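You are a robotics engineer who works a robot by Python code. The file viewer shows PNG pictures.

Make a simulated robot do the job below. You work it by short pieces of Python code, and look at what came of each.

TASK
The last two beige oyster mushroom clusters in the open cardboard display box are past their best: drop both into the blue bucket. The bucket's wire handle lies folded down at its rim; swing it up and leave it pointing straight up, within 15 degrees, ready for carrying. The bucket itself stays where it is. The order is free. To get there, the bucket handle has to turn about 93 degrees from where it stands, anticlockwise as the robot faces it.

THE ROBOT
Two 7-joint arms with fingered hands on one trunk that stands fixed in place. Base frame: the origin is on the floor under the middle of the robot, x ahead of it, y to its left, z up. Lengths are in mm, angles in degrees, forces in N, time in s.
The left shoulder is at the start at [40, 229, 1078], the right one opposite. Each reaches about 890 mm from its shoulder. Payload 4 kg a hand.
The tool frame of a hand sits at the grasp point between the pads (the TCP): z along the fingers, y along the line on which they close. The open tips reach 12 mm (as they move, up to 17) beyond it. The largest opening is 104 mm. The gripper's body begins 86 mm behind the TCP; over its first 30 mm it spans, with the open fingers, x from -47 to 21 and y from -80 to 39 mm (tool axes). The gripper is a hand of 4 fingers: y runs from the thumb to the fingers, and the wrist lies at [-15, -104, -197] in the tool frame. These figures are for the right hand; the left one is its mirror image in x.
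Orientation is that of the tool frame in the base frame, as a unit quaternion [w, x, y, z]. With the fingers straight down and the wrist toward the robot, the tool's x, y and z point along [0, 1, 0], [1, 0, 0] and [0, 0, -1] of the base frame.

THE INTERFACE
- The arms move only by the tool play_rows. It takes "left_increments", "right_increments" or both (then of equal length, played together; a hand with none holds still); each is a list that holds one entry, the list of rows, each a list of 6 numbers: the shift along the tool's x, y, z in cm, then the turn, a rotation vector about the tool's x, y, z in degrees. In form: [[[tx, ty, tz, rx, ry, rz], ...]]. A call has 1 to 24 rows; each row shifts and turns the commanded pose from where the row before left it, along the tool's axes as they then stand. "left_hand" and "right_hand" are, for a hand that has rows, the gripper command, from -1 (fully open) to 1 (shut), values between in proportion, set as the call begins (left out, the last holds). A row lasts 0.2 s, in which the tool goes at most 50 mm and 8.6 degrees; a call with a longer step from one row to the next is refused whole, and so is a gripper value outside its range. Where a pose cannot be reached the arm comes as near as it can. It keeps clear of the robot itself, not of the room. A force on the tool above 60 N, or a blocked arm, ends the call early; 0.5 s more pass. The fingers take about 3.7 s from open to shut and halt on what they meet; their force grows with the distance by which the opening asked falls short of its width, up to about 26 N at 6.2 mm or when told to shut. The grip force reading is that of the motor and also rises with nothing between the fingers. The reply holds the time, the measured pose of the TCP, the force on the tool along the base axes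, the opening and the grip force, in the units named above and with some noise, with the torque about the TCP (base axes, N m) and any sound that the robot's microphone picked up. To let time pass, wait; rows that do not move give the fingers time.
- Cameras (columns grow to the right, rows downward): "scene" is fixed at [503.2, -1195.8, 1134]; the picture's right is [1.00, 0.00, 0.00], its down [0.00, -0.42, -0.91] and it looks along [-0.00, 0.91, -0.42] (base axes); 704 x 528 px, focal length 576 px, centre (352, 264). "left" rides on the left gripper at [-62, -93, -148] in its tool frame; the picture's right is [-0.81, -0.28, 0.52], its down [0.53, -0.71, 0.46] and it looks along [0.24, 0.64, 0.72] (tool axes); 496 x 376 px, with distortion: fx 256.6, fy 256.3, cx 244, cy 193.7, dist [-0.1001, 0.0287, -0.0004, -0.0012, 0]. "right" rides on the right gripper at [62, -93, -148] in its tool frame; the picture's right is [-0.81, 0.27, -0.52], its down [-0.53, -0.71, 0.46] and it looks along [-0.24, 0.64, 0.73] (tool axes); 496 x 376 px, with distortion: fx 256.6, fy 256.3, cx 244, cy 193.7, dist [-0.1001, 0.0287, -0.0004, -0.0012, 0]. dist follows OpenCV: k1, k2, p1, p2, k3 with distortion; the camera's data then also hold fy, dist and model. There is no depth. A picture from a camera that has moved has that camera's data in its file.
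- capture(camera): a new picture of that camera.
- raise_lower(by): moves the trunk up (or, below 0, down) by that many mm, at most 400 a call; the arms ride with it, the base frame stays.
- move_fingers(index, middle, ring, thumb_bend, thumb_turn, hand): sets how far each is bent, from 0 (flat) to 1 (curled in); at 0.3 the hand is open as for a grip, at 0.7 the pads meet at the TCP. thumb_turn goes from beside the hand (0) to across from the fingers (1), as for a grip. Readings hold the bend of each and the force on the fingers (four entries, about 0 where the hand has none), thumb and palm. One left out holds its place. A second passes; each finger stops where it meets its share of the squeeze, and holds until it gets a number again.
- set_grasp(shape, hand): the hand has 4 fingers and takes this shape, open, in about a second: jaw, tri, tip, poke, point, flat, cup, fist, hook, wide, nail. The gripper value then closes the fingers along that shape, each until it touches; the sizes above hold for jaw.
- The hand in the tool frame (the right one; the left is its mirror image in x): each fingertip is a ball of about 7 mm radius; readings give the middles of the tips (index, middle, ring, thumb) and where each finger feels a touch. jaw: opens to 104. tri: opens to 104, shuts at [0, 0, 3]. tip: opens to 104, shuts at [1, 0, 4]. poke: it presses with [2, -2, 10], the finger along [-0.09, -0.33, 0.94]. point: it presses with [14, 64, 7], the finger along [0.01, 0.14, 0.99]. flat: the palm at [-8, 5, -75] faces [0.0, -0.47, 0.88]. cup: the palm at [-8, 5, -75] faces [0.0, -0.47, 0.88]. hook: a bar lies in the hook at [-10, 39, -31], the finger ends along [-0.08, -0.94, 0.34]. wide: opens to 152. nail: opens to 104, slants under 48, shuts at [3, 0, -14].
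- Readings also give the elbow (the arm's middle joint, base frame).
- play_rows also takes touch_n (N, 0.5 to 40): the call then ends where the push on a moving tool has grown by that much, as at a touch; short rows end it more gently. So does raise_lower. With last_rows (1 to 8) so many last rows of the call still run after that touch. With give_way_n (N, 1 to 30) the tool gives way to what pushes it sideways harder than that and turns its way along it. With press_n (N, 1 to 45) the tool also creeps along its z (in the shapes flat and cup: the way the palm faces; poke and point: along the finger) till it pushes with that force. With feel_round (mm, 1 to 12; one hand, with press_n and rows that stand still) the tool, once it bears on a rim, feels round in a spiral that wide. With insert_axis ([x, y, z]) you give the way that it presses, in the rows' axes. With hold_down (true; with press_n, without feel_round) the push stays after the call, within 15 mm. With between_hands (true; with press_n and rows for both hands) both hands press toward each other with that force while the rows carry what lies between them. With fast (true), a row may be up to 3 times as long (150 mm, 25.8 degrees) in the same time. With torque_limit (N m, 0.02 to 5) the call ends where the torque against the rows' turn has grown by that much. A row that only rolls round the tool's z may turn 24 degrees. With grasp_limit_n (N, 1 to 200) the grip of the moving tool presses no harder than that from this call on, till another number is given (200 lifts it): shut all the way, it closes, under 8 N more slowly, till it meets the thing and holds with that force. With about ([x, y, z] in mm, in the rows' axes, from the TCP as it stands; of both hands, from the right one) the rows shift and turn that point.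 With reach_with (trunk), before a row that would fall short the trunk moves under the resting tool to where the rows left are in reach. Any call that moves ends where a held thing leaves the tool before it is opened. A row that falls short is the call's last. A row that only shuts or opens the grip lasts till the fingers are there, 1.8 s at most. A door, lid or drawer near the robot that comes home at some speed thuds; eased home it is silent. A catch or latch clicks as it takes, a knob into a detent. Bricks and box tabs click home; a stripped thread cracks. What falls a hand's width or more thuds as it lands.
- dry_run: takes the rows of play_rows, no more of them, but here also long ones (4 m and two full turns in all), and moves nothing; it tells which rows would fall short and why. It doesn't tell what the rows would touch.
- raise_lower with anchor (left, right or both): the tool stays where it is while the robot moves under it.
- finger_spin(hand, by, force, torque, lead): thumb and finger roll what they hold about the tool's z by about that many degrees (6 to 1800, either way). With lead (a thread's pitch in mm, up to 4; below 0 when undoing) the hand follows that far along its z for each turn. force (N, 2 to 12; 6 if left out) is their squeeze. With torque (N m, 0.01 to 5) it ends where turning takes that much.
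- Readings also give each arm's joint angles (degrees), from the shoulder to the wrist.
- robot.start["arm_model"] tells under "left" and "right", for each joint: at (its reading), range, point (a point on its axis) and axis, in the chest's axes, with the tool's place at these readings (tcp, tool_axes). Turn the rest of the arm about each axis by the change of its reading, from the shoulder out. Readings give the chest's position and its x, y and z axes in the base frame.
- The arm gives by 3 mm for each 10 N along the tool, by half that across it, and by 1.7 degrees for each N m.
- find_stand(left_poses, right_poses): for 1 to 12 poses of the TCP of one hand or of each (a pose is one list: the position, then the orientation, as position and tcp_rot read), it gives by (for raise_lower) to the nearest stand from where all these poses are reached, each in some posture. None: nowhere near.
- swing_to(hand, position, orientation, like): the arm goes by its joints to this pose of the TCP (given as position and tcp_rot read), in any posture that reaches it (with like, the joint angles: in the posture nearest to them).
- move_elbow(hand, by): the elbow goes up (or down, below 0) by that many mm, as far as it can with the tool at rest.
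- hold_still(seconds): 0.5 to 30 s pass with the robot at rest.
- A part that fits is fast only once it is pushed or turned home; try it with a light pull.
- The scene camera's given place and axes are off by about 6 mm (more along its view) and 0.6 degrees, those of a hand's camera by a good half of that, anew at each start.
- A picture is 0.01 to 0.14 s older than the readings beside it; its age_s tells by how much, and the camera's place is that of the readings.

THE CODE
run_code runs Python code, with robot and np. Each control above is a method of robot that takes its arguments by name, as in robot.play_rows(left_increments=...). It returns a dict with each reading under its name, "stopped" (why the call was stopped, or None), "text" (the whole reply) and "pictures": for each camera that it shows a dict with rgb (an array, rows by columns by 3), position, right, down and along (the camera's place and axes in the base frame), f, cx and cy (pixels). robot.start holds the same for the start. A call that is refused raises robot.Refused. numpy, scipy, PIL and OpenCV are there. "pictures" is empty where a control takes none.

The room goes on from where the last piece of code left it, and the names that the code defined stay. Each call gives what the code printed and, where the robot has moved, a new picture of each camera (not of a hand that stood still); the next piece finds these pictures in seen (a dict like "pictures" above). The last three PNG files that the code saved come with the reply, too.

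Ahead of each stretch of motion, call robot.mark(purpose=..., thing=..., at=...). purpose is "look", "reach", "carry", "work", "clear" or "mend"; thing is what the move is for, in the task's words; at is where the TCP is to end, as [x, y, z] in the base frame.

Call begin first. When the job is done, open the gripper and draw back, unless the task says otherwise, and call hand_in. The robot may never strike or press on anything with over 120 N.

Request:
begin()

```text
The code runs in /workdir/runs/start0.
clock: 0.0
left_position: [483.4, -80.5, 963.0]
left_tcp_rot: [0.0, 0.707, 0.707, 0.0]
left_contact_force: [-0.3, -0.3, 0.2]
left_wrist_torque: [0.0, 0.0, 0.03]
left_gripper_width: 103.6
left_grip_force: 0.1
left_shape: jaw
left_bend: [0.3, 0.3, 0.3, 0.3, 0.97]
left_finger forces: [0.0, 0.0, 0.1, 0.0, 0.0, 0.0]
left_fingertips: [[-7.0, 57.9, 3.2], [10.2, 58.8, 5.0], [28.5, 59.6, 0.5], [-0.3, -58.5, 1.6]]
left_joint angles: [78.8, 2.7, -64.0, 106.0, 42.8, -117.0, 79.5]
left_elbow: [380.1, 217.9, 1025.1]
right_position: [418.8, -485.7, 942.1]
right_tcp_rot: [-0.001, 0.708, 0.706, 0.001]
right_contact_force: [-0.5, -0.2, 0.1]
right_wrist_torque: [-0.01, 0.02, 0.0]
right_gripper_width: 103.7
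right_grip_force: 0.0
right_shape: jaw
right_bend: [0.3, 0.3, 0.3, 0.3, 0.97]
right_finger forces: [0.0, 0.1, 0.0, 0.0, 0.0, 0.1]
right_fingertips: [[5.9, 58.0, 2.7], [-10.9, 59.0, 4.4], [-27.9, 59.1, 0.2], [-0.4, -58.7, 1.7]]
right_joint angles: [31.5, 115.9, -36.7, 120.6, 95.1, -41.0, 21.2]
right_elbow: [-9.8, -546.0, 1203.8]
trunk travel left (down, up): [-283.0, 224.0]
chest position: [13.4, 1.1, 1076.9]
chest axes: [[0.9999, 0.0004, -0.0134], [-0.0004, 1.0, 0.0], [0.0134, 0.0, 0.9999]]
at 0 s; pictures: scene, right, left
```

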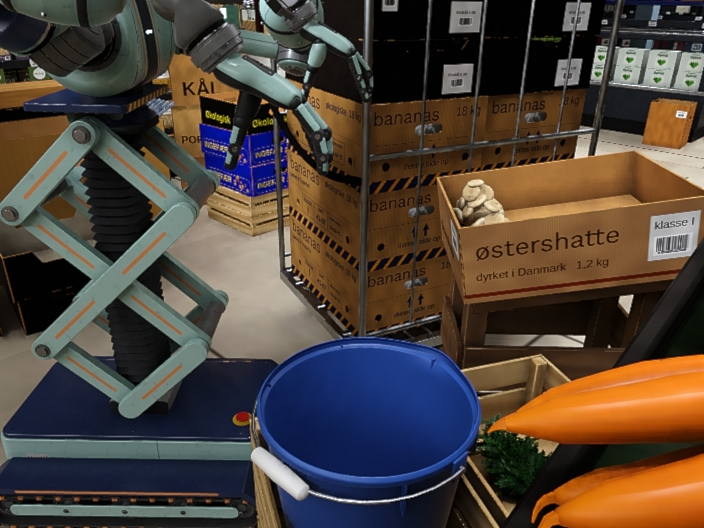

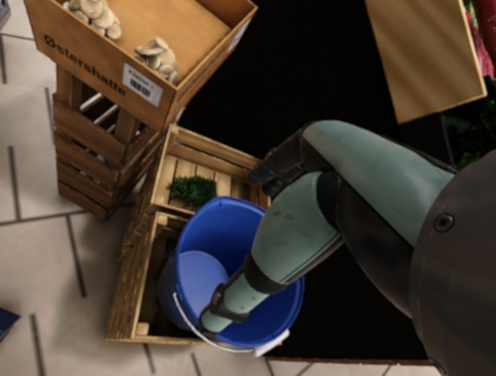

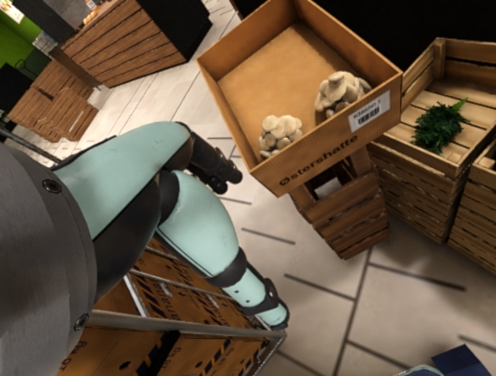

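```python
import numpy as np, cv2, json
from PIL import Image
S=robot.start
print(S.keys())
P0=S['pictures']
for k,p in P0.items():
    print(k,{a:(b if a!='rgb' else b.shape) for a,b in p.items()})
    Image.fromarray(p['rgb']).resize((p['rgb'].shape[1]*2 if k=='scene' else p['rgb'].shape[1]*3,p['rgb'].shape[0]*2 if k=='scene' else p['rgb'].shape[0]*3),Image.LANCZOS).save(f'{k}0.png')
print(S['arm_model'])
```

```text
dict_keys(['stopped', 'text', 'clock', 'left_position', 'left_tcp_rot', 'left_contact_force', 'left_wrist_torque', 'left_gripper_width', 'left_grip_force', 'left_shape', 'left_bend', 'left_finger forces', 'left_fingertips', 'left_joint angles', 'left_elbow', 'right_position', 'right_tcp_rot', 'right_contact_force', 'right_wrist_torque', 'right_gripper_width', 'right_grip_force', 'right_shape', 'right_bend', 'right_finger forces', 'right_fingertips', 'right_joint angles', 'right_elbow', 'trunk travel left (down, up)', 'chest position', 'chest axes', 'pictures', 'arm_model'])
scene {'position': array([  503.2, -1195.8,  1134. ]), 'right': array([1.    , 0.0013, 0.    ]), 'down': array([ 5.000e-04, -4.170e-01, -9.089e-01]), 'along': array([-0.0012,  0.9089, -0.417 ]), 'f': 576.3, 'cx': 352.0, 'cy': 264.0, 'age_s': 0.031, 'rgb': (528, 704, 3)}
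right {'position': array([ 326.4, -422.7, 1091.3]), 'right': array([ 0.272 , -0.8133,  0.5145]), 'down': array([-0.7164, -0.5281, -0.456 ]), 'along': array([ 0.6424, -0.2445, -0.7263]), 'f': 256.6, 'cx': 244.0, 'cy': 193.7, 'fy': 256.3, 'dist': array([-0.1001,  0.0287, -0.0004, -0.0012,  0.    ]), 'model': 'radial', 'age_s': 0.051, 'rgb': (376, 496, 3)}
left {'position': array([ 392.2, -142.2, 1112.4]), 'right': array([-0.275 , -0.8105, -0.5171]), 'down': array([-0.7137,  0.5325, -0.4551]), 'along': array([ 0.6442,  0.244 , -0.7249]), 'f': 256.6, 'cx': 244.0, 'cy': 193.7, 'fy': 256.3, 'dist': array([-0.1001,  0.0287, -0.0004, -0.0012,  0.    ]), 'model': 'radial', 'age_s': 0.056, 'rgb': (376, 496, 3)}
{'left': {'at': [78.8, 2.68, -64.01, 106.05, 42.82, -117.04, 79.51], 'range': [[-66.0, 170.0], [-23.0, 147.0], [-147.0, 147.0], [2.0, 144.0], [-164.0, 164.0], [-115.0, 115.0], [-172.0, 172.0]], 'point': [[25.6, 158.0, 0.7], [25.6, 228.9, 0.7], [127.1, 233.8, -18.0], [367.7, 217.7, -48.7], [381.7, 123.1, -4.3], [348.3, -64.8, 93.7], [382.6, -64.7, 50.7]], 'axis': [[0.0, -1.0, 0.0], [0.181, 0.0, 0.9835], [-0.9824, -0.0467, 0.1808], [-0.1426, -0.4377, -0.8877], [0.1557, 0.8758, -0.4569], [-0.769, -0.1829, -0.6126], [-0.6231, -0.0003, 0.7822]], 'slides': [False, False, False, False, False, False, False], 'tcp': [458.0, -79.7, -100.7], 'tool_axes': [[-0.0008, 1.0, -0.0002], [0.9996, 0.0008, 0.0269], [0.0269, -0.0002, -0.9996]]}, 'right': {'at': [31.54, 115.87, -36.66, 120.61, 95.07, -40.95, 21.22], 'range': [[-66.0, 170.0], [-23.0, 147.0], [-147.0, 147.0], [2.0, 144.0], [-164.0, 164.0], [-115.0, 115.0], [-172.0, 172.0]], 'point': [[25.6, -157.9, 0.7], [25.6, -228.9, 0.7], [1.5, -321.8, 38.8], [-25.4, -546.8, 127.0], [79.3, -550.7, 115.1], [282.9, -500.6, 70.2], [317.2, -500.5, 27.2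]], 'axis': [[0.0, -1.0, 0.0], [-0.8452, 0.0, -0.5345], [-0.2332, -0.8997, 0.3688], [0.1188, 0.3501, 0.9291], [0.9494, 0.2339, -0.2095], [0.279, -0.9344, 0.2213], [0.6227, 0.0006, -0.7825]], 'slides': [False, False, False, False, False, False, False], 'tcp': [392.6, -485.2, -124.2], 'tool_axes': [[0.0045, 1.0, 0.0043], [0.9996, -0.0047, 0.0264], [0.0264, 0.0042, -0.9996]]}}
at 0 s; pictures: scene0.png, right0.png, left0.png
```

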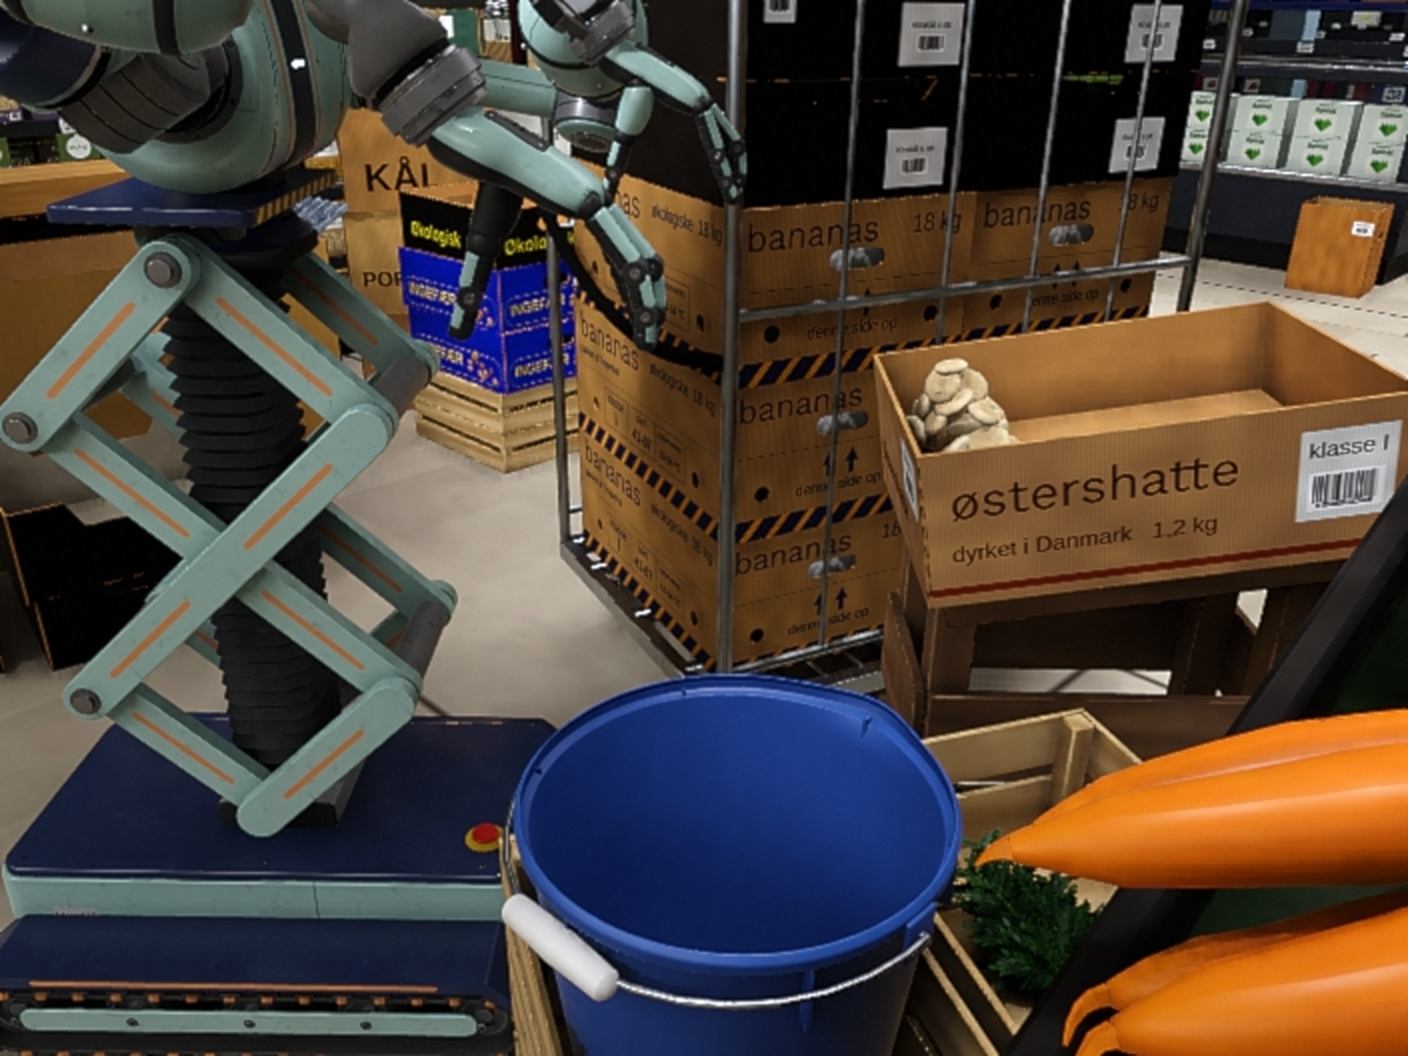

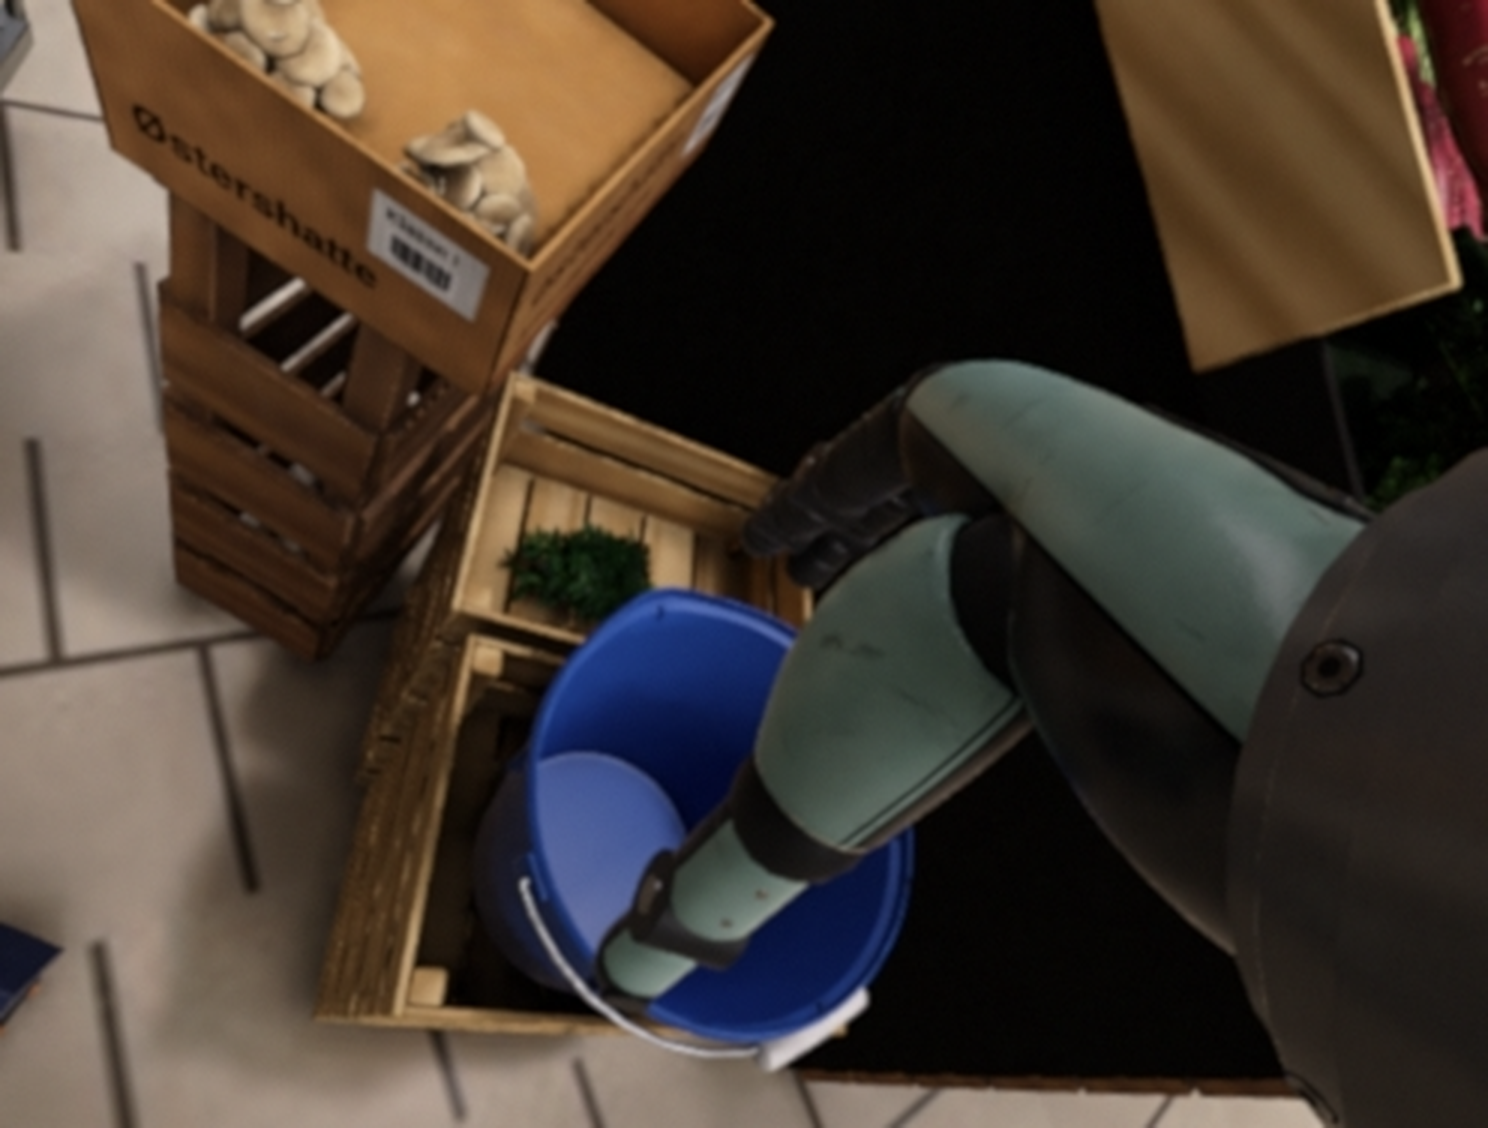

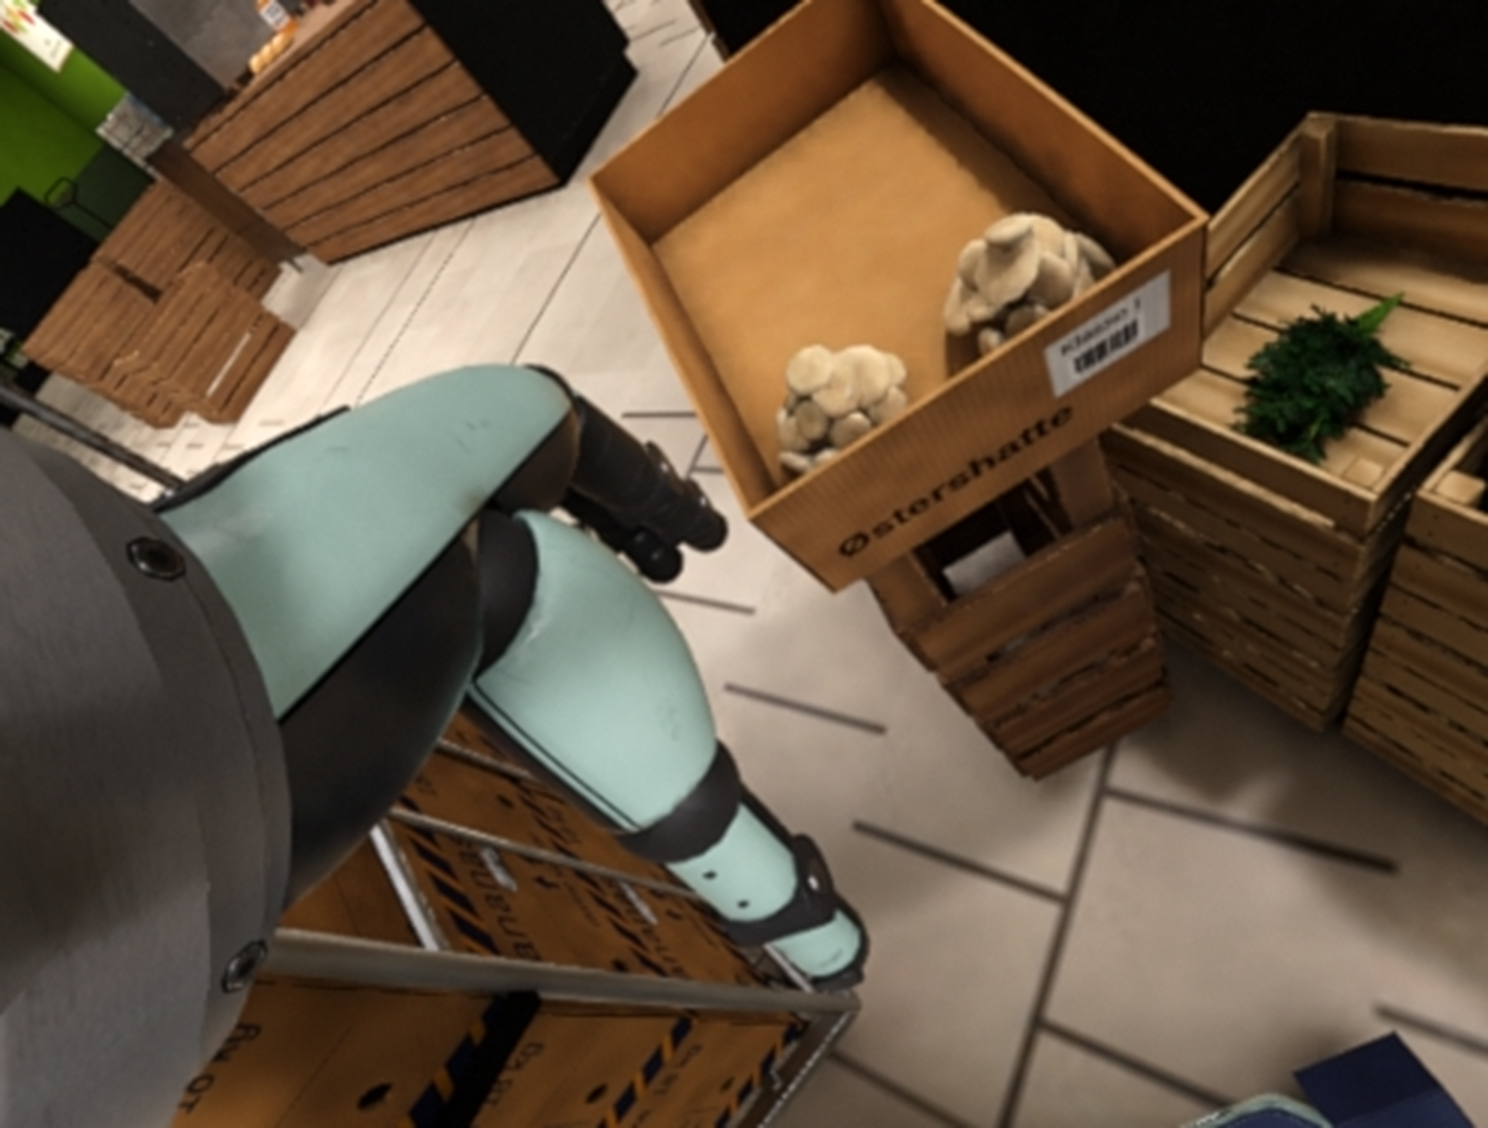

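```python
from scipy.spatial.transform import Rotation as Rot
from scipy.optimize import least_squares
np.set_printoptions(precision=2,suppress=True,linewidth=150)
def ray(p,u,v):
    if 'dist' in p and p['dist'] is not None:
        K=np.array([[p['f'],0,p['cx']],[0,p.get('fy',p['f']),p['cy']],[0,0,1]])
        x,y=cv2.undistortPointsIter(np.array([[[u,v]]],float),K,np.array(p['dist'],float),None,None,(cv2.TERM_CRITERIA_COUNT|cv2.TERM_CRITERIA_EPS,100,1e-9))[0,0]
    else:
        x,y=(u-p['cx'])/p['f'],(v-p['cy'])/p['f']
    d=x*np.array(p['right'])+y*np.array(p['down'])+np.array(p['along'])
    return np.array(p['position'],float),d/np.linalg.norm(d)
def proj(p,X):
    X=np.atleast_2d(X)-np.array(p['position'])
    x=X@np.array(p['right']);y=X@np.array(p['down']);z=X@np.array(p['along'])
    x=x/z;y=y/z
    if 'dist' in p and p['dist'] is not None:
        k1,k2,p1,p2,k3=p['dist'];r2=x*x+y*y;c=1+k1*r2+k2*r2**2+k3*r2**3
        x,y=x*c+2*p1*x*y+p2*(r2+2*x*x),y*c+p1*(r2+2*y*y)+2*p2*x*y
    return np.stack([p['f']*x+p['cx'],p.get('fy',p['f'])*y+p['cy']],1)
def tri(*obs):
    A=np.zeros((3,3));b=np.zeros(3);rs=[ray(*o) for o in obs]
    for o,d in rs:
        M=np.eye(3)-np.outer(d,d);A+=M;b+=M@o
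    X=np.linalg.solve(A,b)
    return X,[round(float(np.linalg.norm(np.cross(X-o,d))),1) for o,d in rs]
def onz(p,u,v,z):
    o,d=ray(p,u,v);return o+d*(z-o[2])/d[2]
sc,rc,lc=P0['scene'],P0['right'],P0['left']
s=lambda u,v:(sc,u/2,v/2); r=lambda u,v:(rc,u/3,v/3); l=lambda u,v:(lc,u/3,v/3)
print('A',tri(l(752,515),s(875,356)))
print('B',tri(l(1205,218),r(529,266),s(920,458)))
print('C',tri(r(771,22),s(1420,390)))
print('D',tri(l(591,180),s(1268,303)))
print('Bbot',tri(l(1200,368),r(487,395),s(929,607)))
print('Abot',tri(l(835,591),r(112,148)))
print('Dfloor',tri(l(650,243),s(1259,390)))
print('Cfloor',tri(l(893,62),r(693,85)))
def crop(p,x0,y0,x1,y1,k,name,gam=1,grid=True,pts=None):
    im=p['rgb'][y0:y1,x0:x1].astype(float)/255
    im=(im**gam*255).astype(np.uint8)
    im=cv2.resize(im,None,fx=k,fy=k,interpolation=cv2.INTER_CUBIC)
    if grid:
        for x in range((x0//10+1)*10,x1,10):
            cv2.line(im,((x-x0)*k,0),((x-x0)*k,8),(255,255,0),1)
            if x%20==0: cv2.putText(im,str(x),((x-x0)*k-12,22),0,0.4,(255,255,0),1)
        for y in range((y0//10+1)*10,y1,10):
            cv2.line(im,(0,(y-y0)*k),(8,(y-y0)*k),(255,255,0),1)
            if y%20==0: cv2.putText(im,str(y),(10,(y-y0)*k+4),0,0.4,(255,255,0),1)
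    if pts is not None:
        for X,c in pts:
            for u,v in proj(p,X):
                if abs(u)<5000 and abs(v)<5000: cv2.circle(im,(int((u-x0)*k),int((v-y0)*k)),2,c,-1)
    Image.fromarray(im).save(name)
crop(sc,230,320,510,528,5,'a.png',0.7)
crop(rc,140,180,320,376,6,'b.png',0.7)
crop(lc,240,50,410,190,8,'c.png',1)
```

```text
A (array([679.32, -68.81, 813.58]), [8.1, 8.1])
B (array([ 681.16, -341.11,  810.51]), [6.4, 4.7, 10.6])
C (array([1048.07, -354.75,  872.52]), [8.6, 8.6])
D (array([1057.51,  -74.21,  869.13]), [6.6, 6.6])
Bbot (array([ 701.93, -344.14,  679.14]), [7.2, 7.7, 13.9])
Abot (array([711.74, -65.73, 682.89]), [1.3, 1.3])
Dfloor (array([1065.96,  -79.56,  785.48]), [10.8, 10.8])
Cfloor (array([1034.33, -325.66,  806.78]), [0.9, 0.9])
at 0 s; pictures: a.png, b.png, c.png
```

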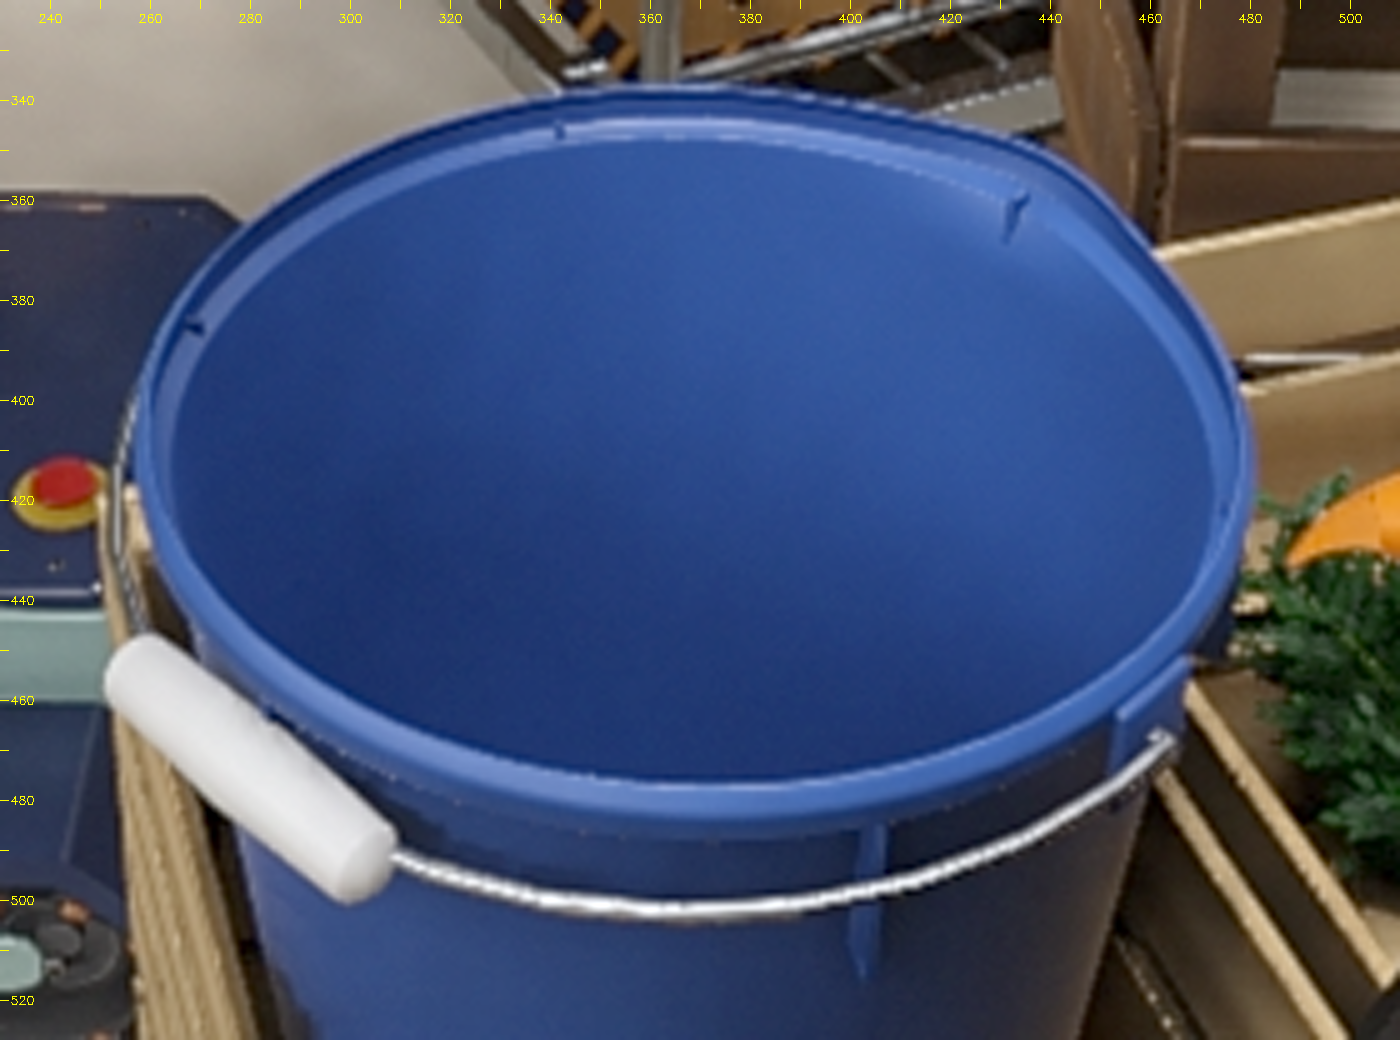

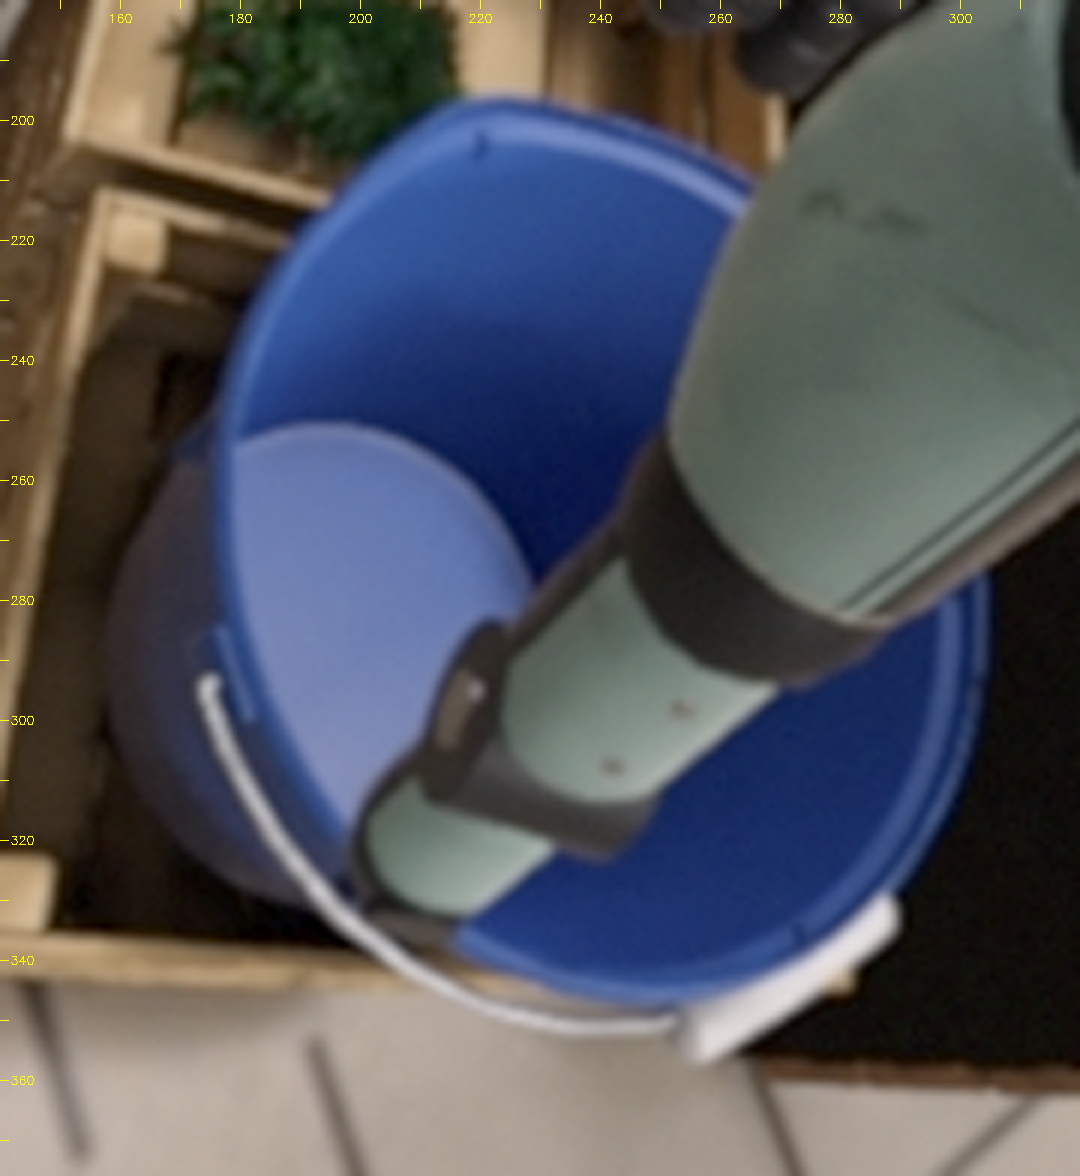

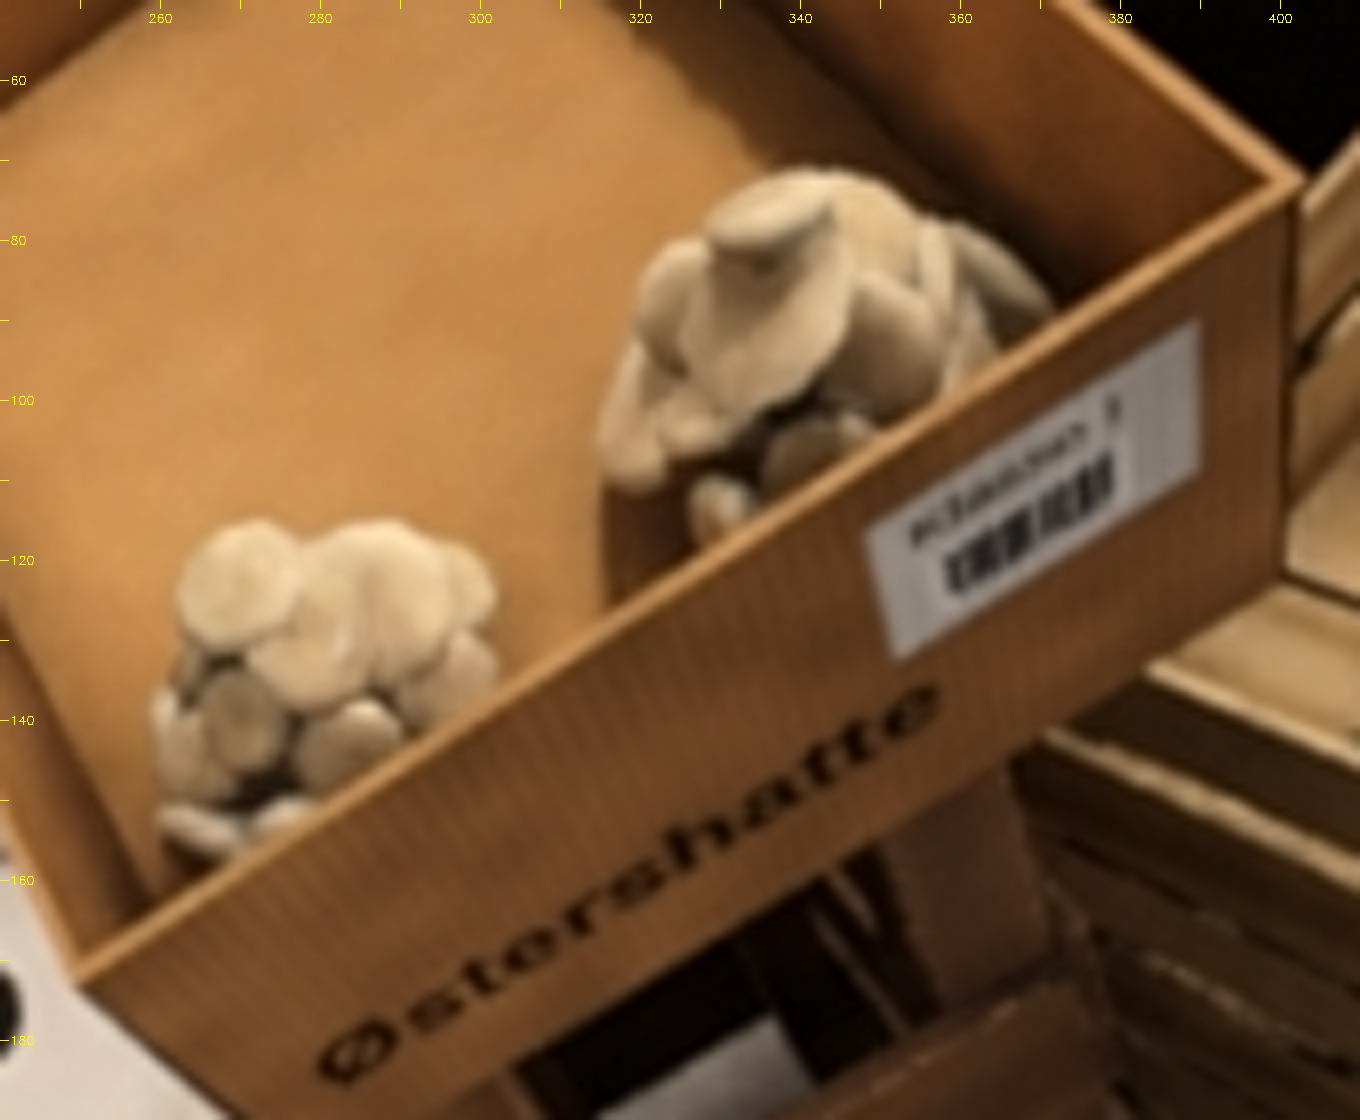

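```python
def Rq(q): return Rot.from_quat([q[1],q[2],q[3],q[0]]).as_matrix()
def qR(R):
    q=Rot.from_matrix(R).as_quat();return [float(q[3]),float(q[0]),float(q[1]),float(q[2])]
def tips(S,h): return np.array(S[h+'_position'])+np.array(S[h+'_fingertips'])@Rq(S[h+'_tcp_rot']).T
pts=[(tips(S,'right'),(255,0,0)),(tips(S,'left'),(255,0,255))]
crop(sc,200,50,400,190,7,'a.png',0.7,pts=pts)
crop(sc,425,140,704,320,5,'b.png',0.9)
crop(rc,20,0,270,145,6,'c.png',0.8)
```

```text
at 0 s; pictures: a.png, b.png, c.png
```

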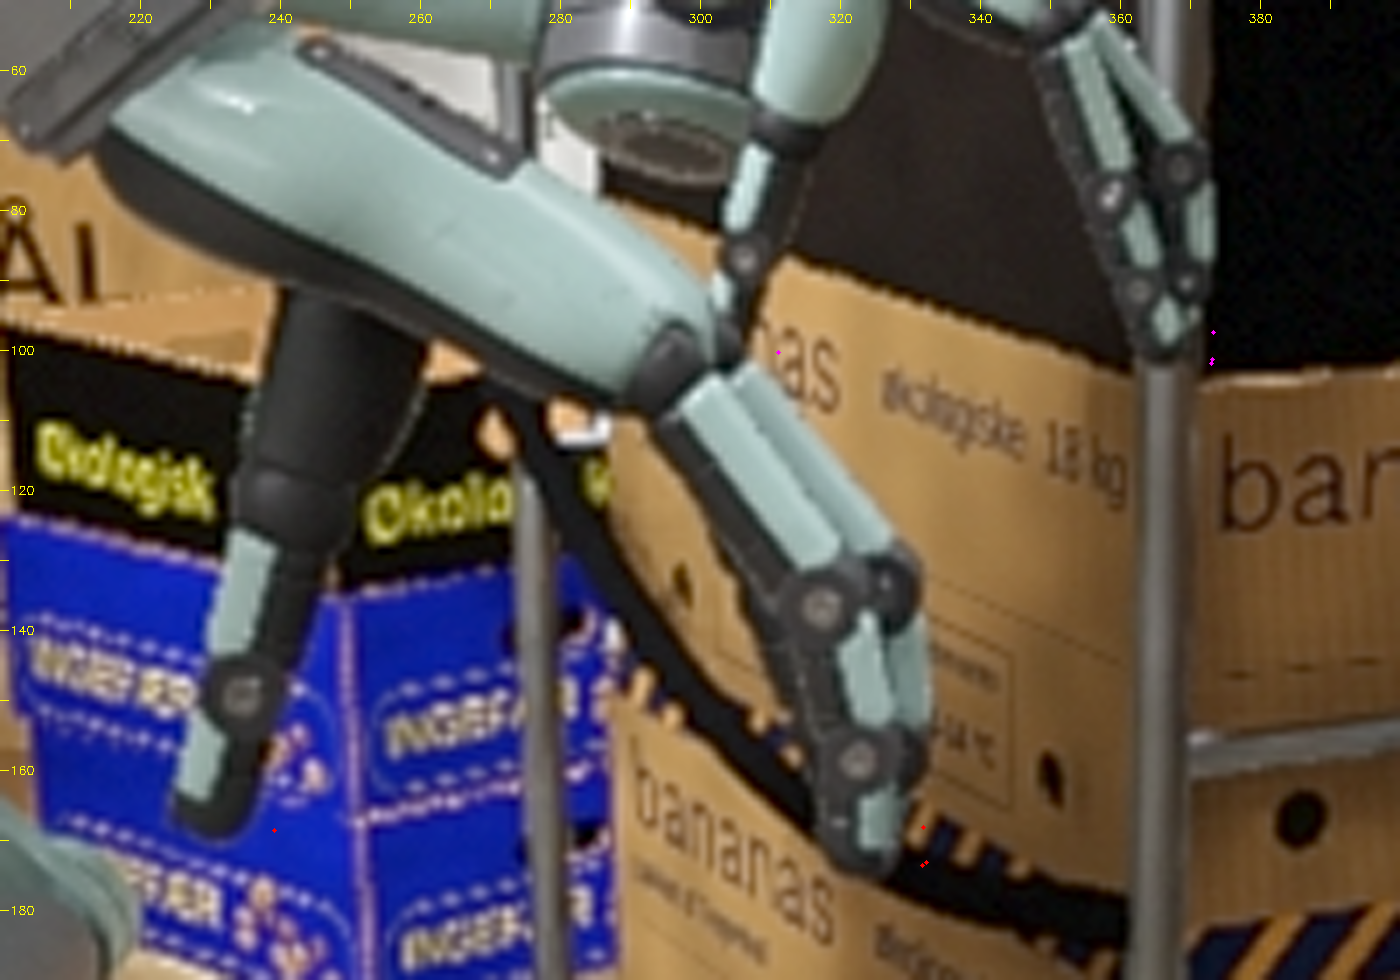

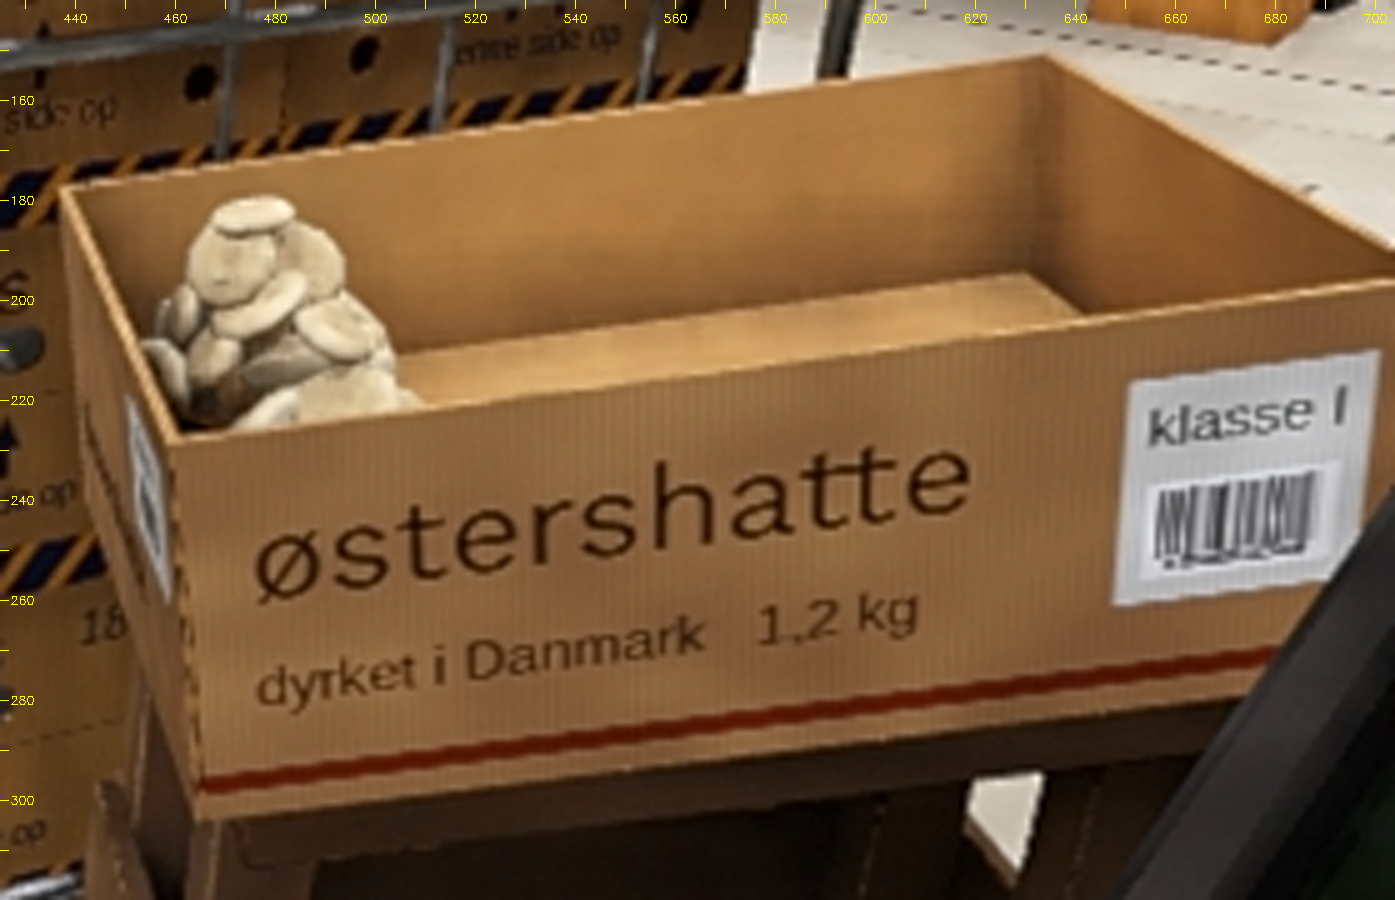

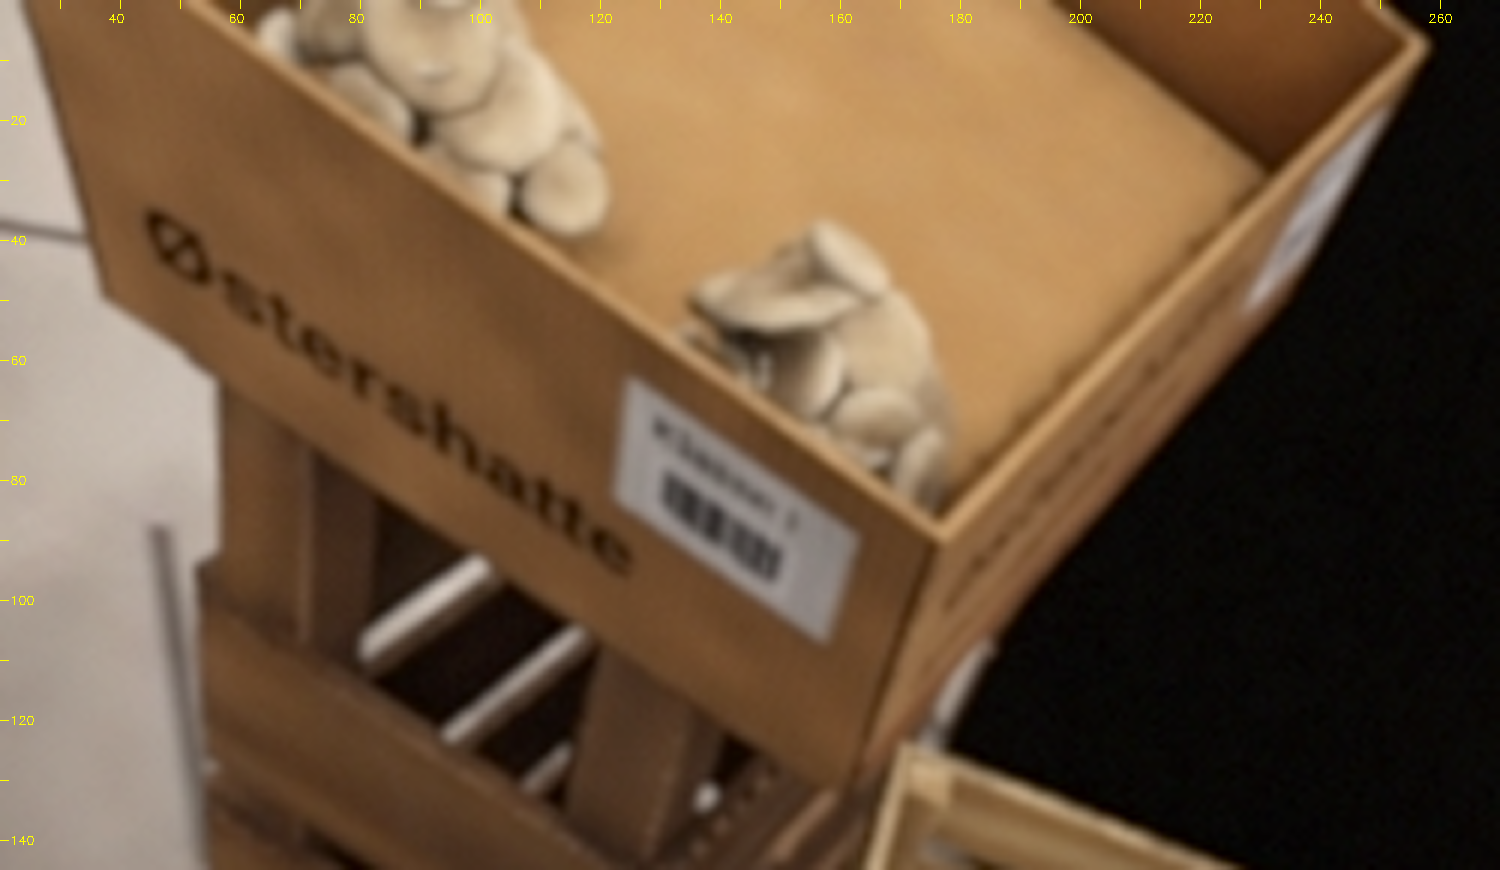

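```python
def adj(p,x):
    q=dict(p);B=np.array([p['right'],p['down'],p['along']],float).T
    B2=B@Rot.from_rotvec(np.radians(x[3:6])).as_matrix()
    q['position']=np.array(p['position'])+B@x[:3];q['right'],q['down'],q['along']=B2.T
    return q
sa=lambda u,v:(200+u/7,50+v/7); sb=lambda u,v:(425+u/5,140+v/5); rcc=lambda u,v:(20+u/6,v/6)
sk=lambda u,v:(230+u/5,320+v/5); rk=lambda u,v:(140+u/6,180+v/6); lk=lambda u,v:(240+u/8,50+v/8)
tr,tl=tips(S,'right'),tips(S,'left')
known=[('scene',tr[3],sa(210,803),1),('scene',tr[2],sa(856,843),1.5),('scene',tl[3],sa(727,336),2),('scene',tl[0],sa(1163,337),1.5),
 ('right',tr[0],(770/3,531/3),3),('left',tl[0],(703/3,528/3),3),('right',tr[3],(640/3,962/3),4),('left',tl[3],(824/3,946/3),4)]
feat={
'A':{'left':lk(76,982),'scene':sb(60,188)},
'B':{'left':lk(1303,180),'scene':sb(172,441),'right':rcc(940,541)},
'D':{'left':(589/3,179/3),'scene':sb(1047,54)},
'Bb':{'left':lk(1282,580),'scene':sb(197,822),'right':rcc(850,795)},
'Ab':{'left':(835/3,592/3),'right':rcc(104,296)},
'Df':{'left':(650/3,243/3),'scene':sb(1026,272)},
'L1':{'left':lk(864,528),'right':rcc(630,374),'scene':sb(127,392)},
'L2':{'left':lk(1199,317),'right':rcc(860,538),'scene':sb(160,476)},
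'L3':{'left':lk(1200,470),'right':rcc(828,647),'scene':sb(168,604)},
'L4':{'left':lk(896,662),'right':rcc(612,494),'scene':sb(135,515)},
'M2':{'right':rcc(1244,314),'scene':sb(1113,605)},
'g1':{'right':rk(688,1038),'scene':sk(132,660)},
'g2':{'right':rk(891,912),'scene':sk(370,866)},
'n':{'right':rk(482,142),'scene':sk(1016,205)},
'cr':{'right':rcc(903,742),'left':(1311/3,113/3),'scene':(1083/2,709/2)},
}
cams0={'scene':sc,'right':rc,'left':lc}
names=list(feat)
for n in names: print(n,tri(*[(cams0[c],*uv) for c,uv in feat[n].items()]))
def unpack(x):
    return {c:adj(cams0[c],x[6*i:6*i+6]) for i,c in enumerate(cams0)},x[18:].reshape(-1,3)
def res(x):
    C,X=unpack(x);e=[]
    for i,c in enumerate(cams0):
        k=1 if c=='scene' else 0.58
        e+=list(x[6*i:6*i+6]/np.array([5,5,8,.5,.5,.5])/k)
    for c,P,uv,sg in known: e+=list((proj(C[c],P)[0]-uv)/sg)
    for n,P in zip(names,X):
        for c,uv in feat[n].items(): e+=list((proj(C[c],P)[0]-uv)/0.7)
    return np.array(e)
x0=np.concatenate([np.zeros(18)]+[tri(*[(cams0[c],*uv) for c,uv in feat[n].items()])[0] for n in names])
so=least_squares(res,x0,loss='soft_l1')
C,X=unpack(so.x);corr={c:so.x[6*i:6*i+6] for i,c in enumerate(cams0)};print(corr)
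F=dict(zip(names,X))
for n in names: print(n,F[n],{c:proj(C[c],F[n])[0]-uv for c,uv in feat[n].items()})
for c,P,uv,sg in known: print(c,proj(C[c],P)[0]-uv)
```

```text
A (array([678.65, -66.3 , 813.68]), [8.1, 8.1])
B (array([ 679.47, -342.36,  811.1 ]), [6.6, 9.5, 3.9])
D (array([1058.45,  -73.35,  870.38]), [6.6, 6.6])
Bb (array([ 701.71, -344.44,  677.72]), [7.9, 13.9, 6.5])
Ab (array([711.8 , -65.35, 682.36]), [0.9, 0.9])
Df (array([1066.9 ,  -79.43,  785.94]), [9.9, 9.9])
L1 (array([ 682.57, -247.13,  794.1 ]), [7.4, 5.1, 11.5])
L2 (array([ 682.21, -321.07,  792.04]), [7.3, 5.2, 11.5])
L3 (array([ 688.71, -321.34,  745.16]), [7.8, 5.1, 11.2])
L4 (array([ 688.99, -246.8 ,  747.05]), [7.1, 5.2, 11.4])
M2 (array([ 978.46, -354.71,  763.3 ]), [9.9, 9.9])
g1 (array([ 400.82, -688.2 ,  667.11]), [7.1, 7.1])
g2 (array([ 458.86, -749.48,  668.77]), [6.4, 6.4])
n (array([ 621.66, -521.85,  681.74]), [8.0, 8.0])
cr (array([ 770.98, -429.08,  690.29]), [86.9, 72.1, 56.8])
{'scene': array([ 0.9 , -1.46, -4.58, -0.4 ,  0.94, -0.69]), 'right': array([-0.4 ,  3.36,  3.32, -0.15, -0.21, -0.29]), 'left': array([ 1.55,  4.41, -2.14, -0.31, -0.05,  0.12])}
A [693.32 -59.31 801.72] {'left': array([-0.04, -0.05]), 'scene': array([-0.06,  0.06])}
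B [ 687.86 -343.74  802.08] {'left': array([-0.2 , -0.09]), 'scene': array([-0.56,  0.46]), 'right': array([ 0.31, -0.35])}
D [1081.67  -67.45  864.44] {'left': array([-0.41, -0.44]), 'scene': array([-0.15,  0.44])}
Bb [ 710.81 -345.06  665.69] {'left': array([ 0.01, -0.11]), 'scene': array([ 0.33, -0.27]), 'right': array([-0.35,  0.69])}
Ab [713.42 -60.92 669.04] {'left': array([0.07, 0.21]), 'right': array([ 0.14, -0.14])}
Df [1090.66  -73.44  777.19] {'left': array([0.31, 0.34]), 'scene': array([ 0.14, -0.29])}
L1 [ 692.5  -245.86  783.31] {'left': array([0.15, 0.13]), 'right': array([-0.08,  0.07]), 'scene': array([ 0.25, -0.2 ])}
L2 [ 691.08 -321.74  782.26] {'left': array([0.11, 0.  ]), 'right': array([-0.22,  0.2 ]), 'scene': array([ 0.27, -0.21])}
L3 [ 697.87 -321.54  734.41] {'left': array([ 0.31, -0.42]), 'right': array([-0.61, -0.75]), 'scene': array([-0.03,  0.6 ])}
L4 [ 699.05 -245.3   735.21] {'left': array([-0.1, -0.3]), 'right': array([-0.11, -0.07]), 'scene': array([-0.18,  0.24])}
M2 [ 999.72 -351.13  753.47] {'right': array([-0.22,  0.47]), 'scene': array([ 0.13, -0.27])}
g1 [ 407.07 -690.83  660.06] {'right': array([ 0.02, -0.19]), 'scene': array([-0.13,  0.02])}
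g2 [ 465.67 -752.53  662.  ] {'right': array([ 0.06, -0.51]), 'scene': array([-0.25,  0.05])}
n [ 632.32 -523.49  672.33] {'right': array([ 0.03, -0.09]), 'scene': array([-0.05,  0.04])}
cr [ 795.72 -494.59  666.98] {'right': array([61.62, 25.01]), 'left': array([-0.13, 21.56]), 'scene': array([ 0.26, -0.69])}
scene [ 0.38 -0.22]
scene [0.58 0.48]
scene [-0.53 -1.27]
scene [-1.03  1.09]
right [-0.17  2.4 ]
left [0.62 2.21]
right [1.89 2.03]
left [-0.25  1.35]
at 0 s; pictures: none, as the robot has not moved
```

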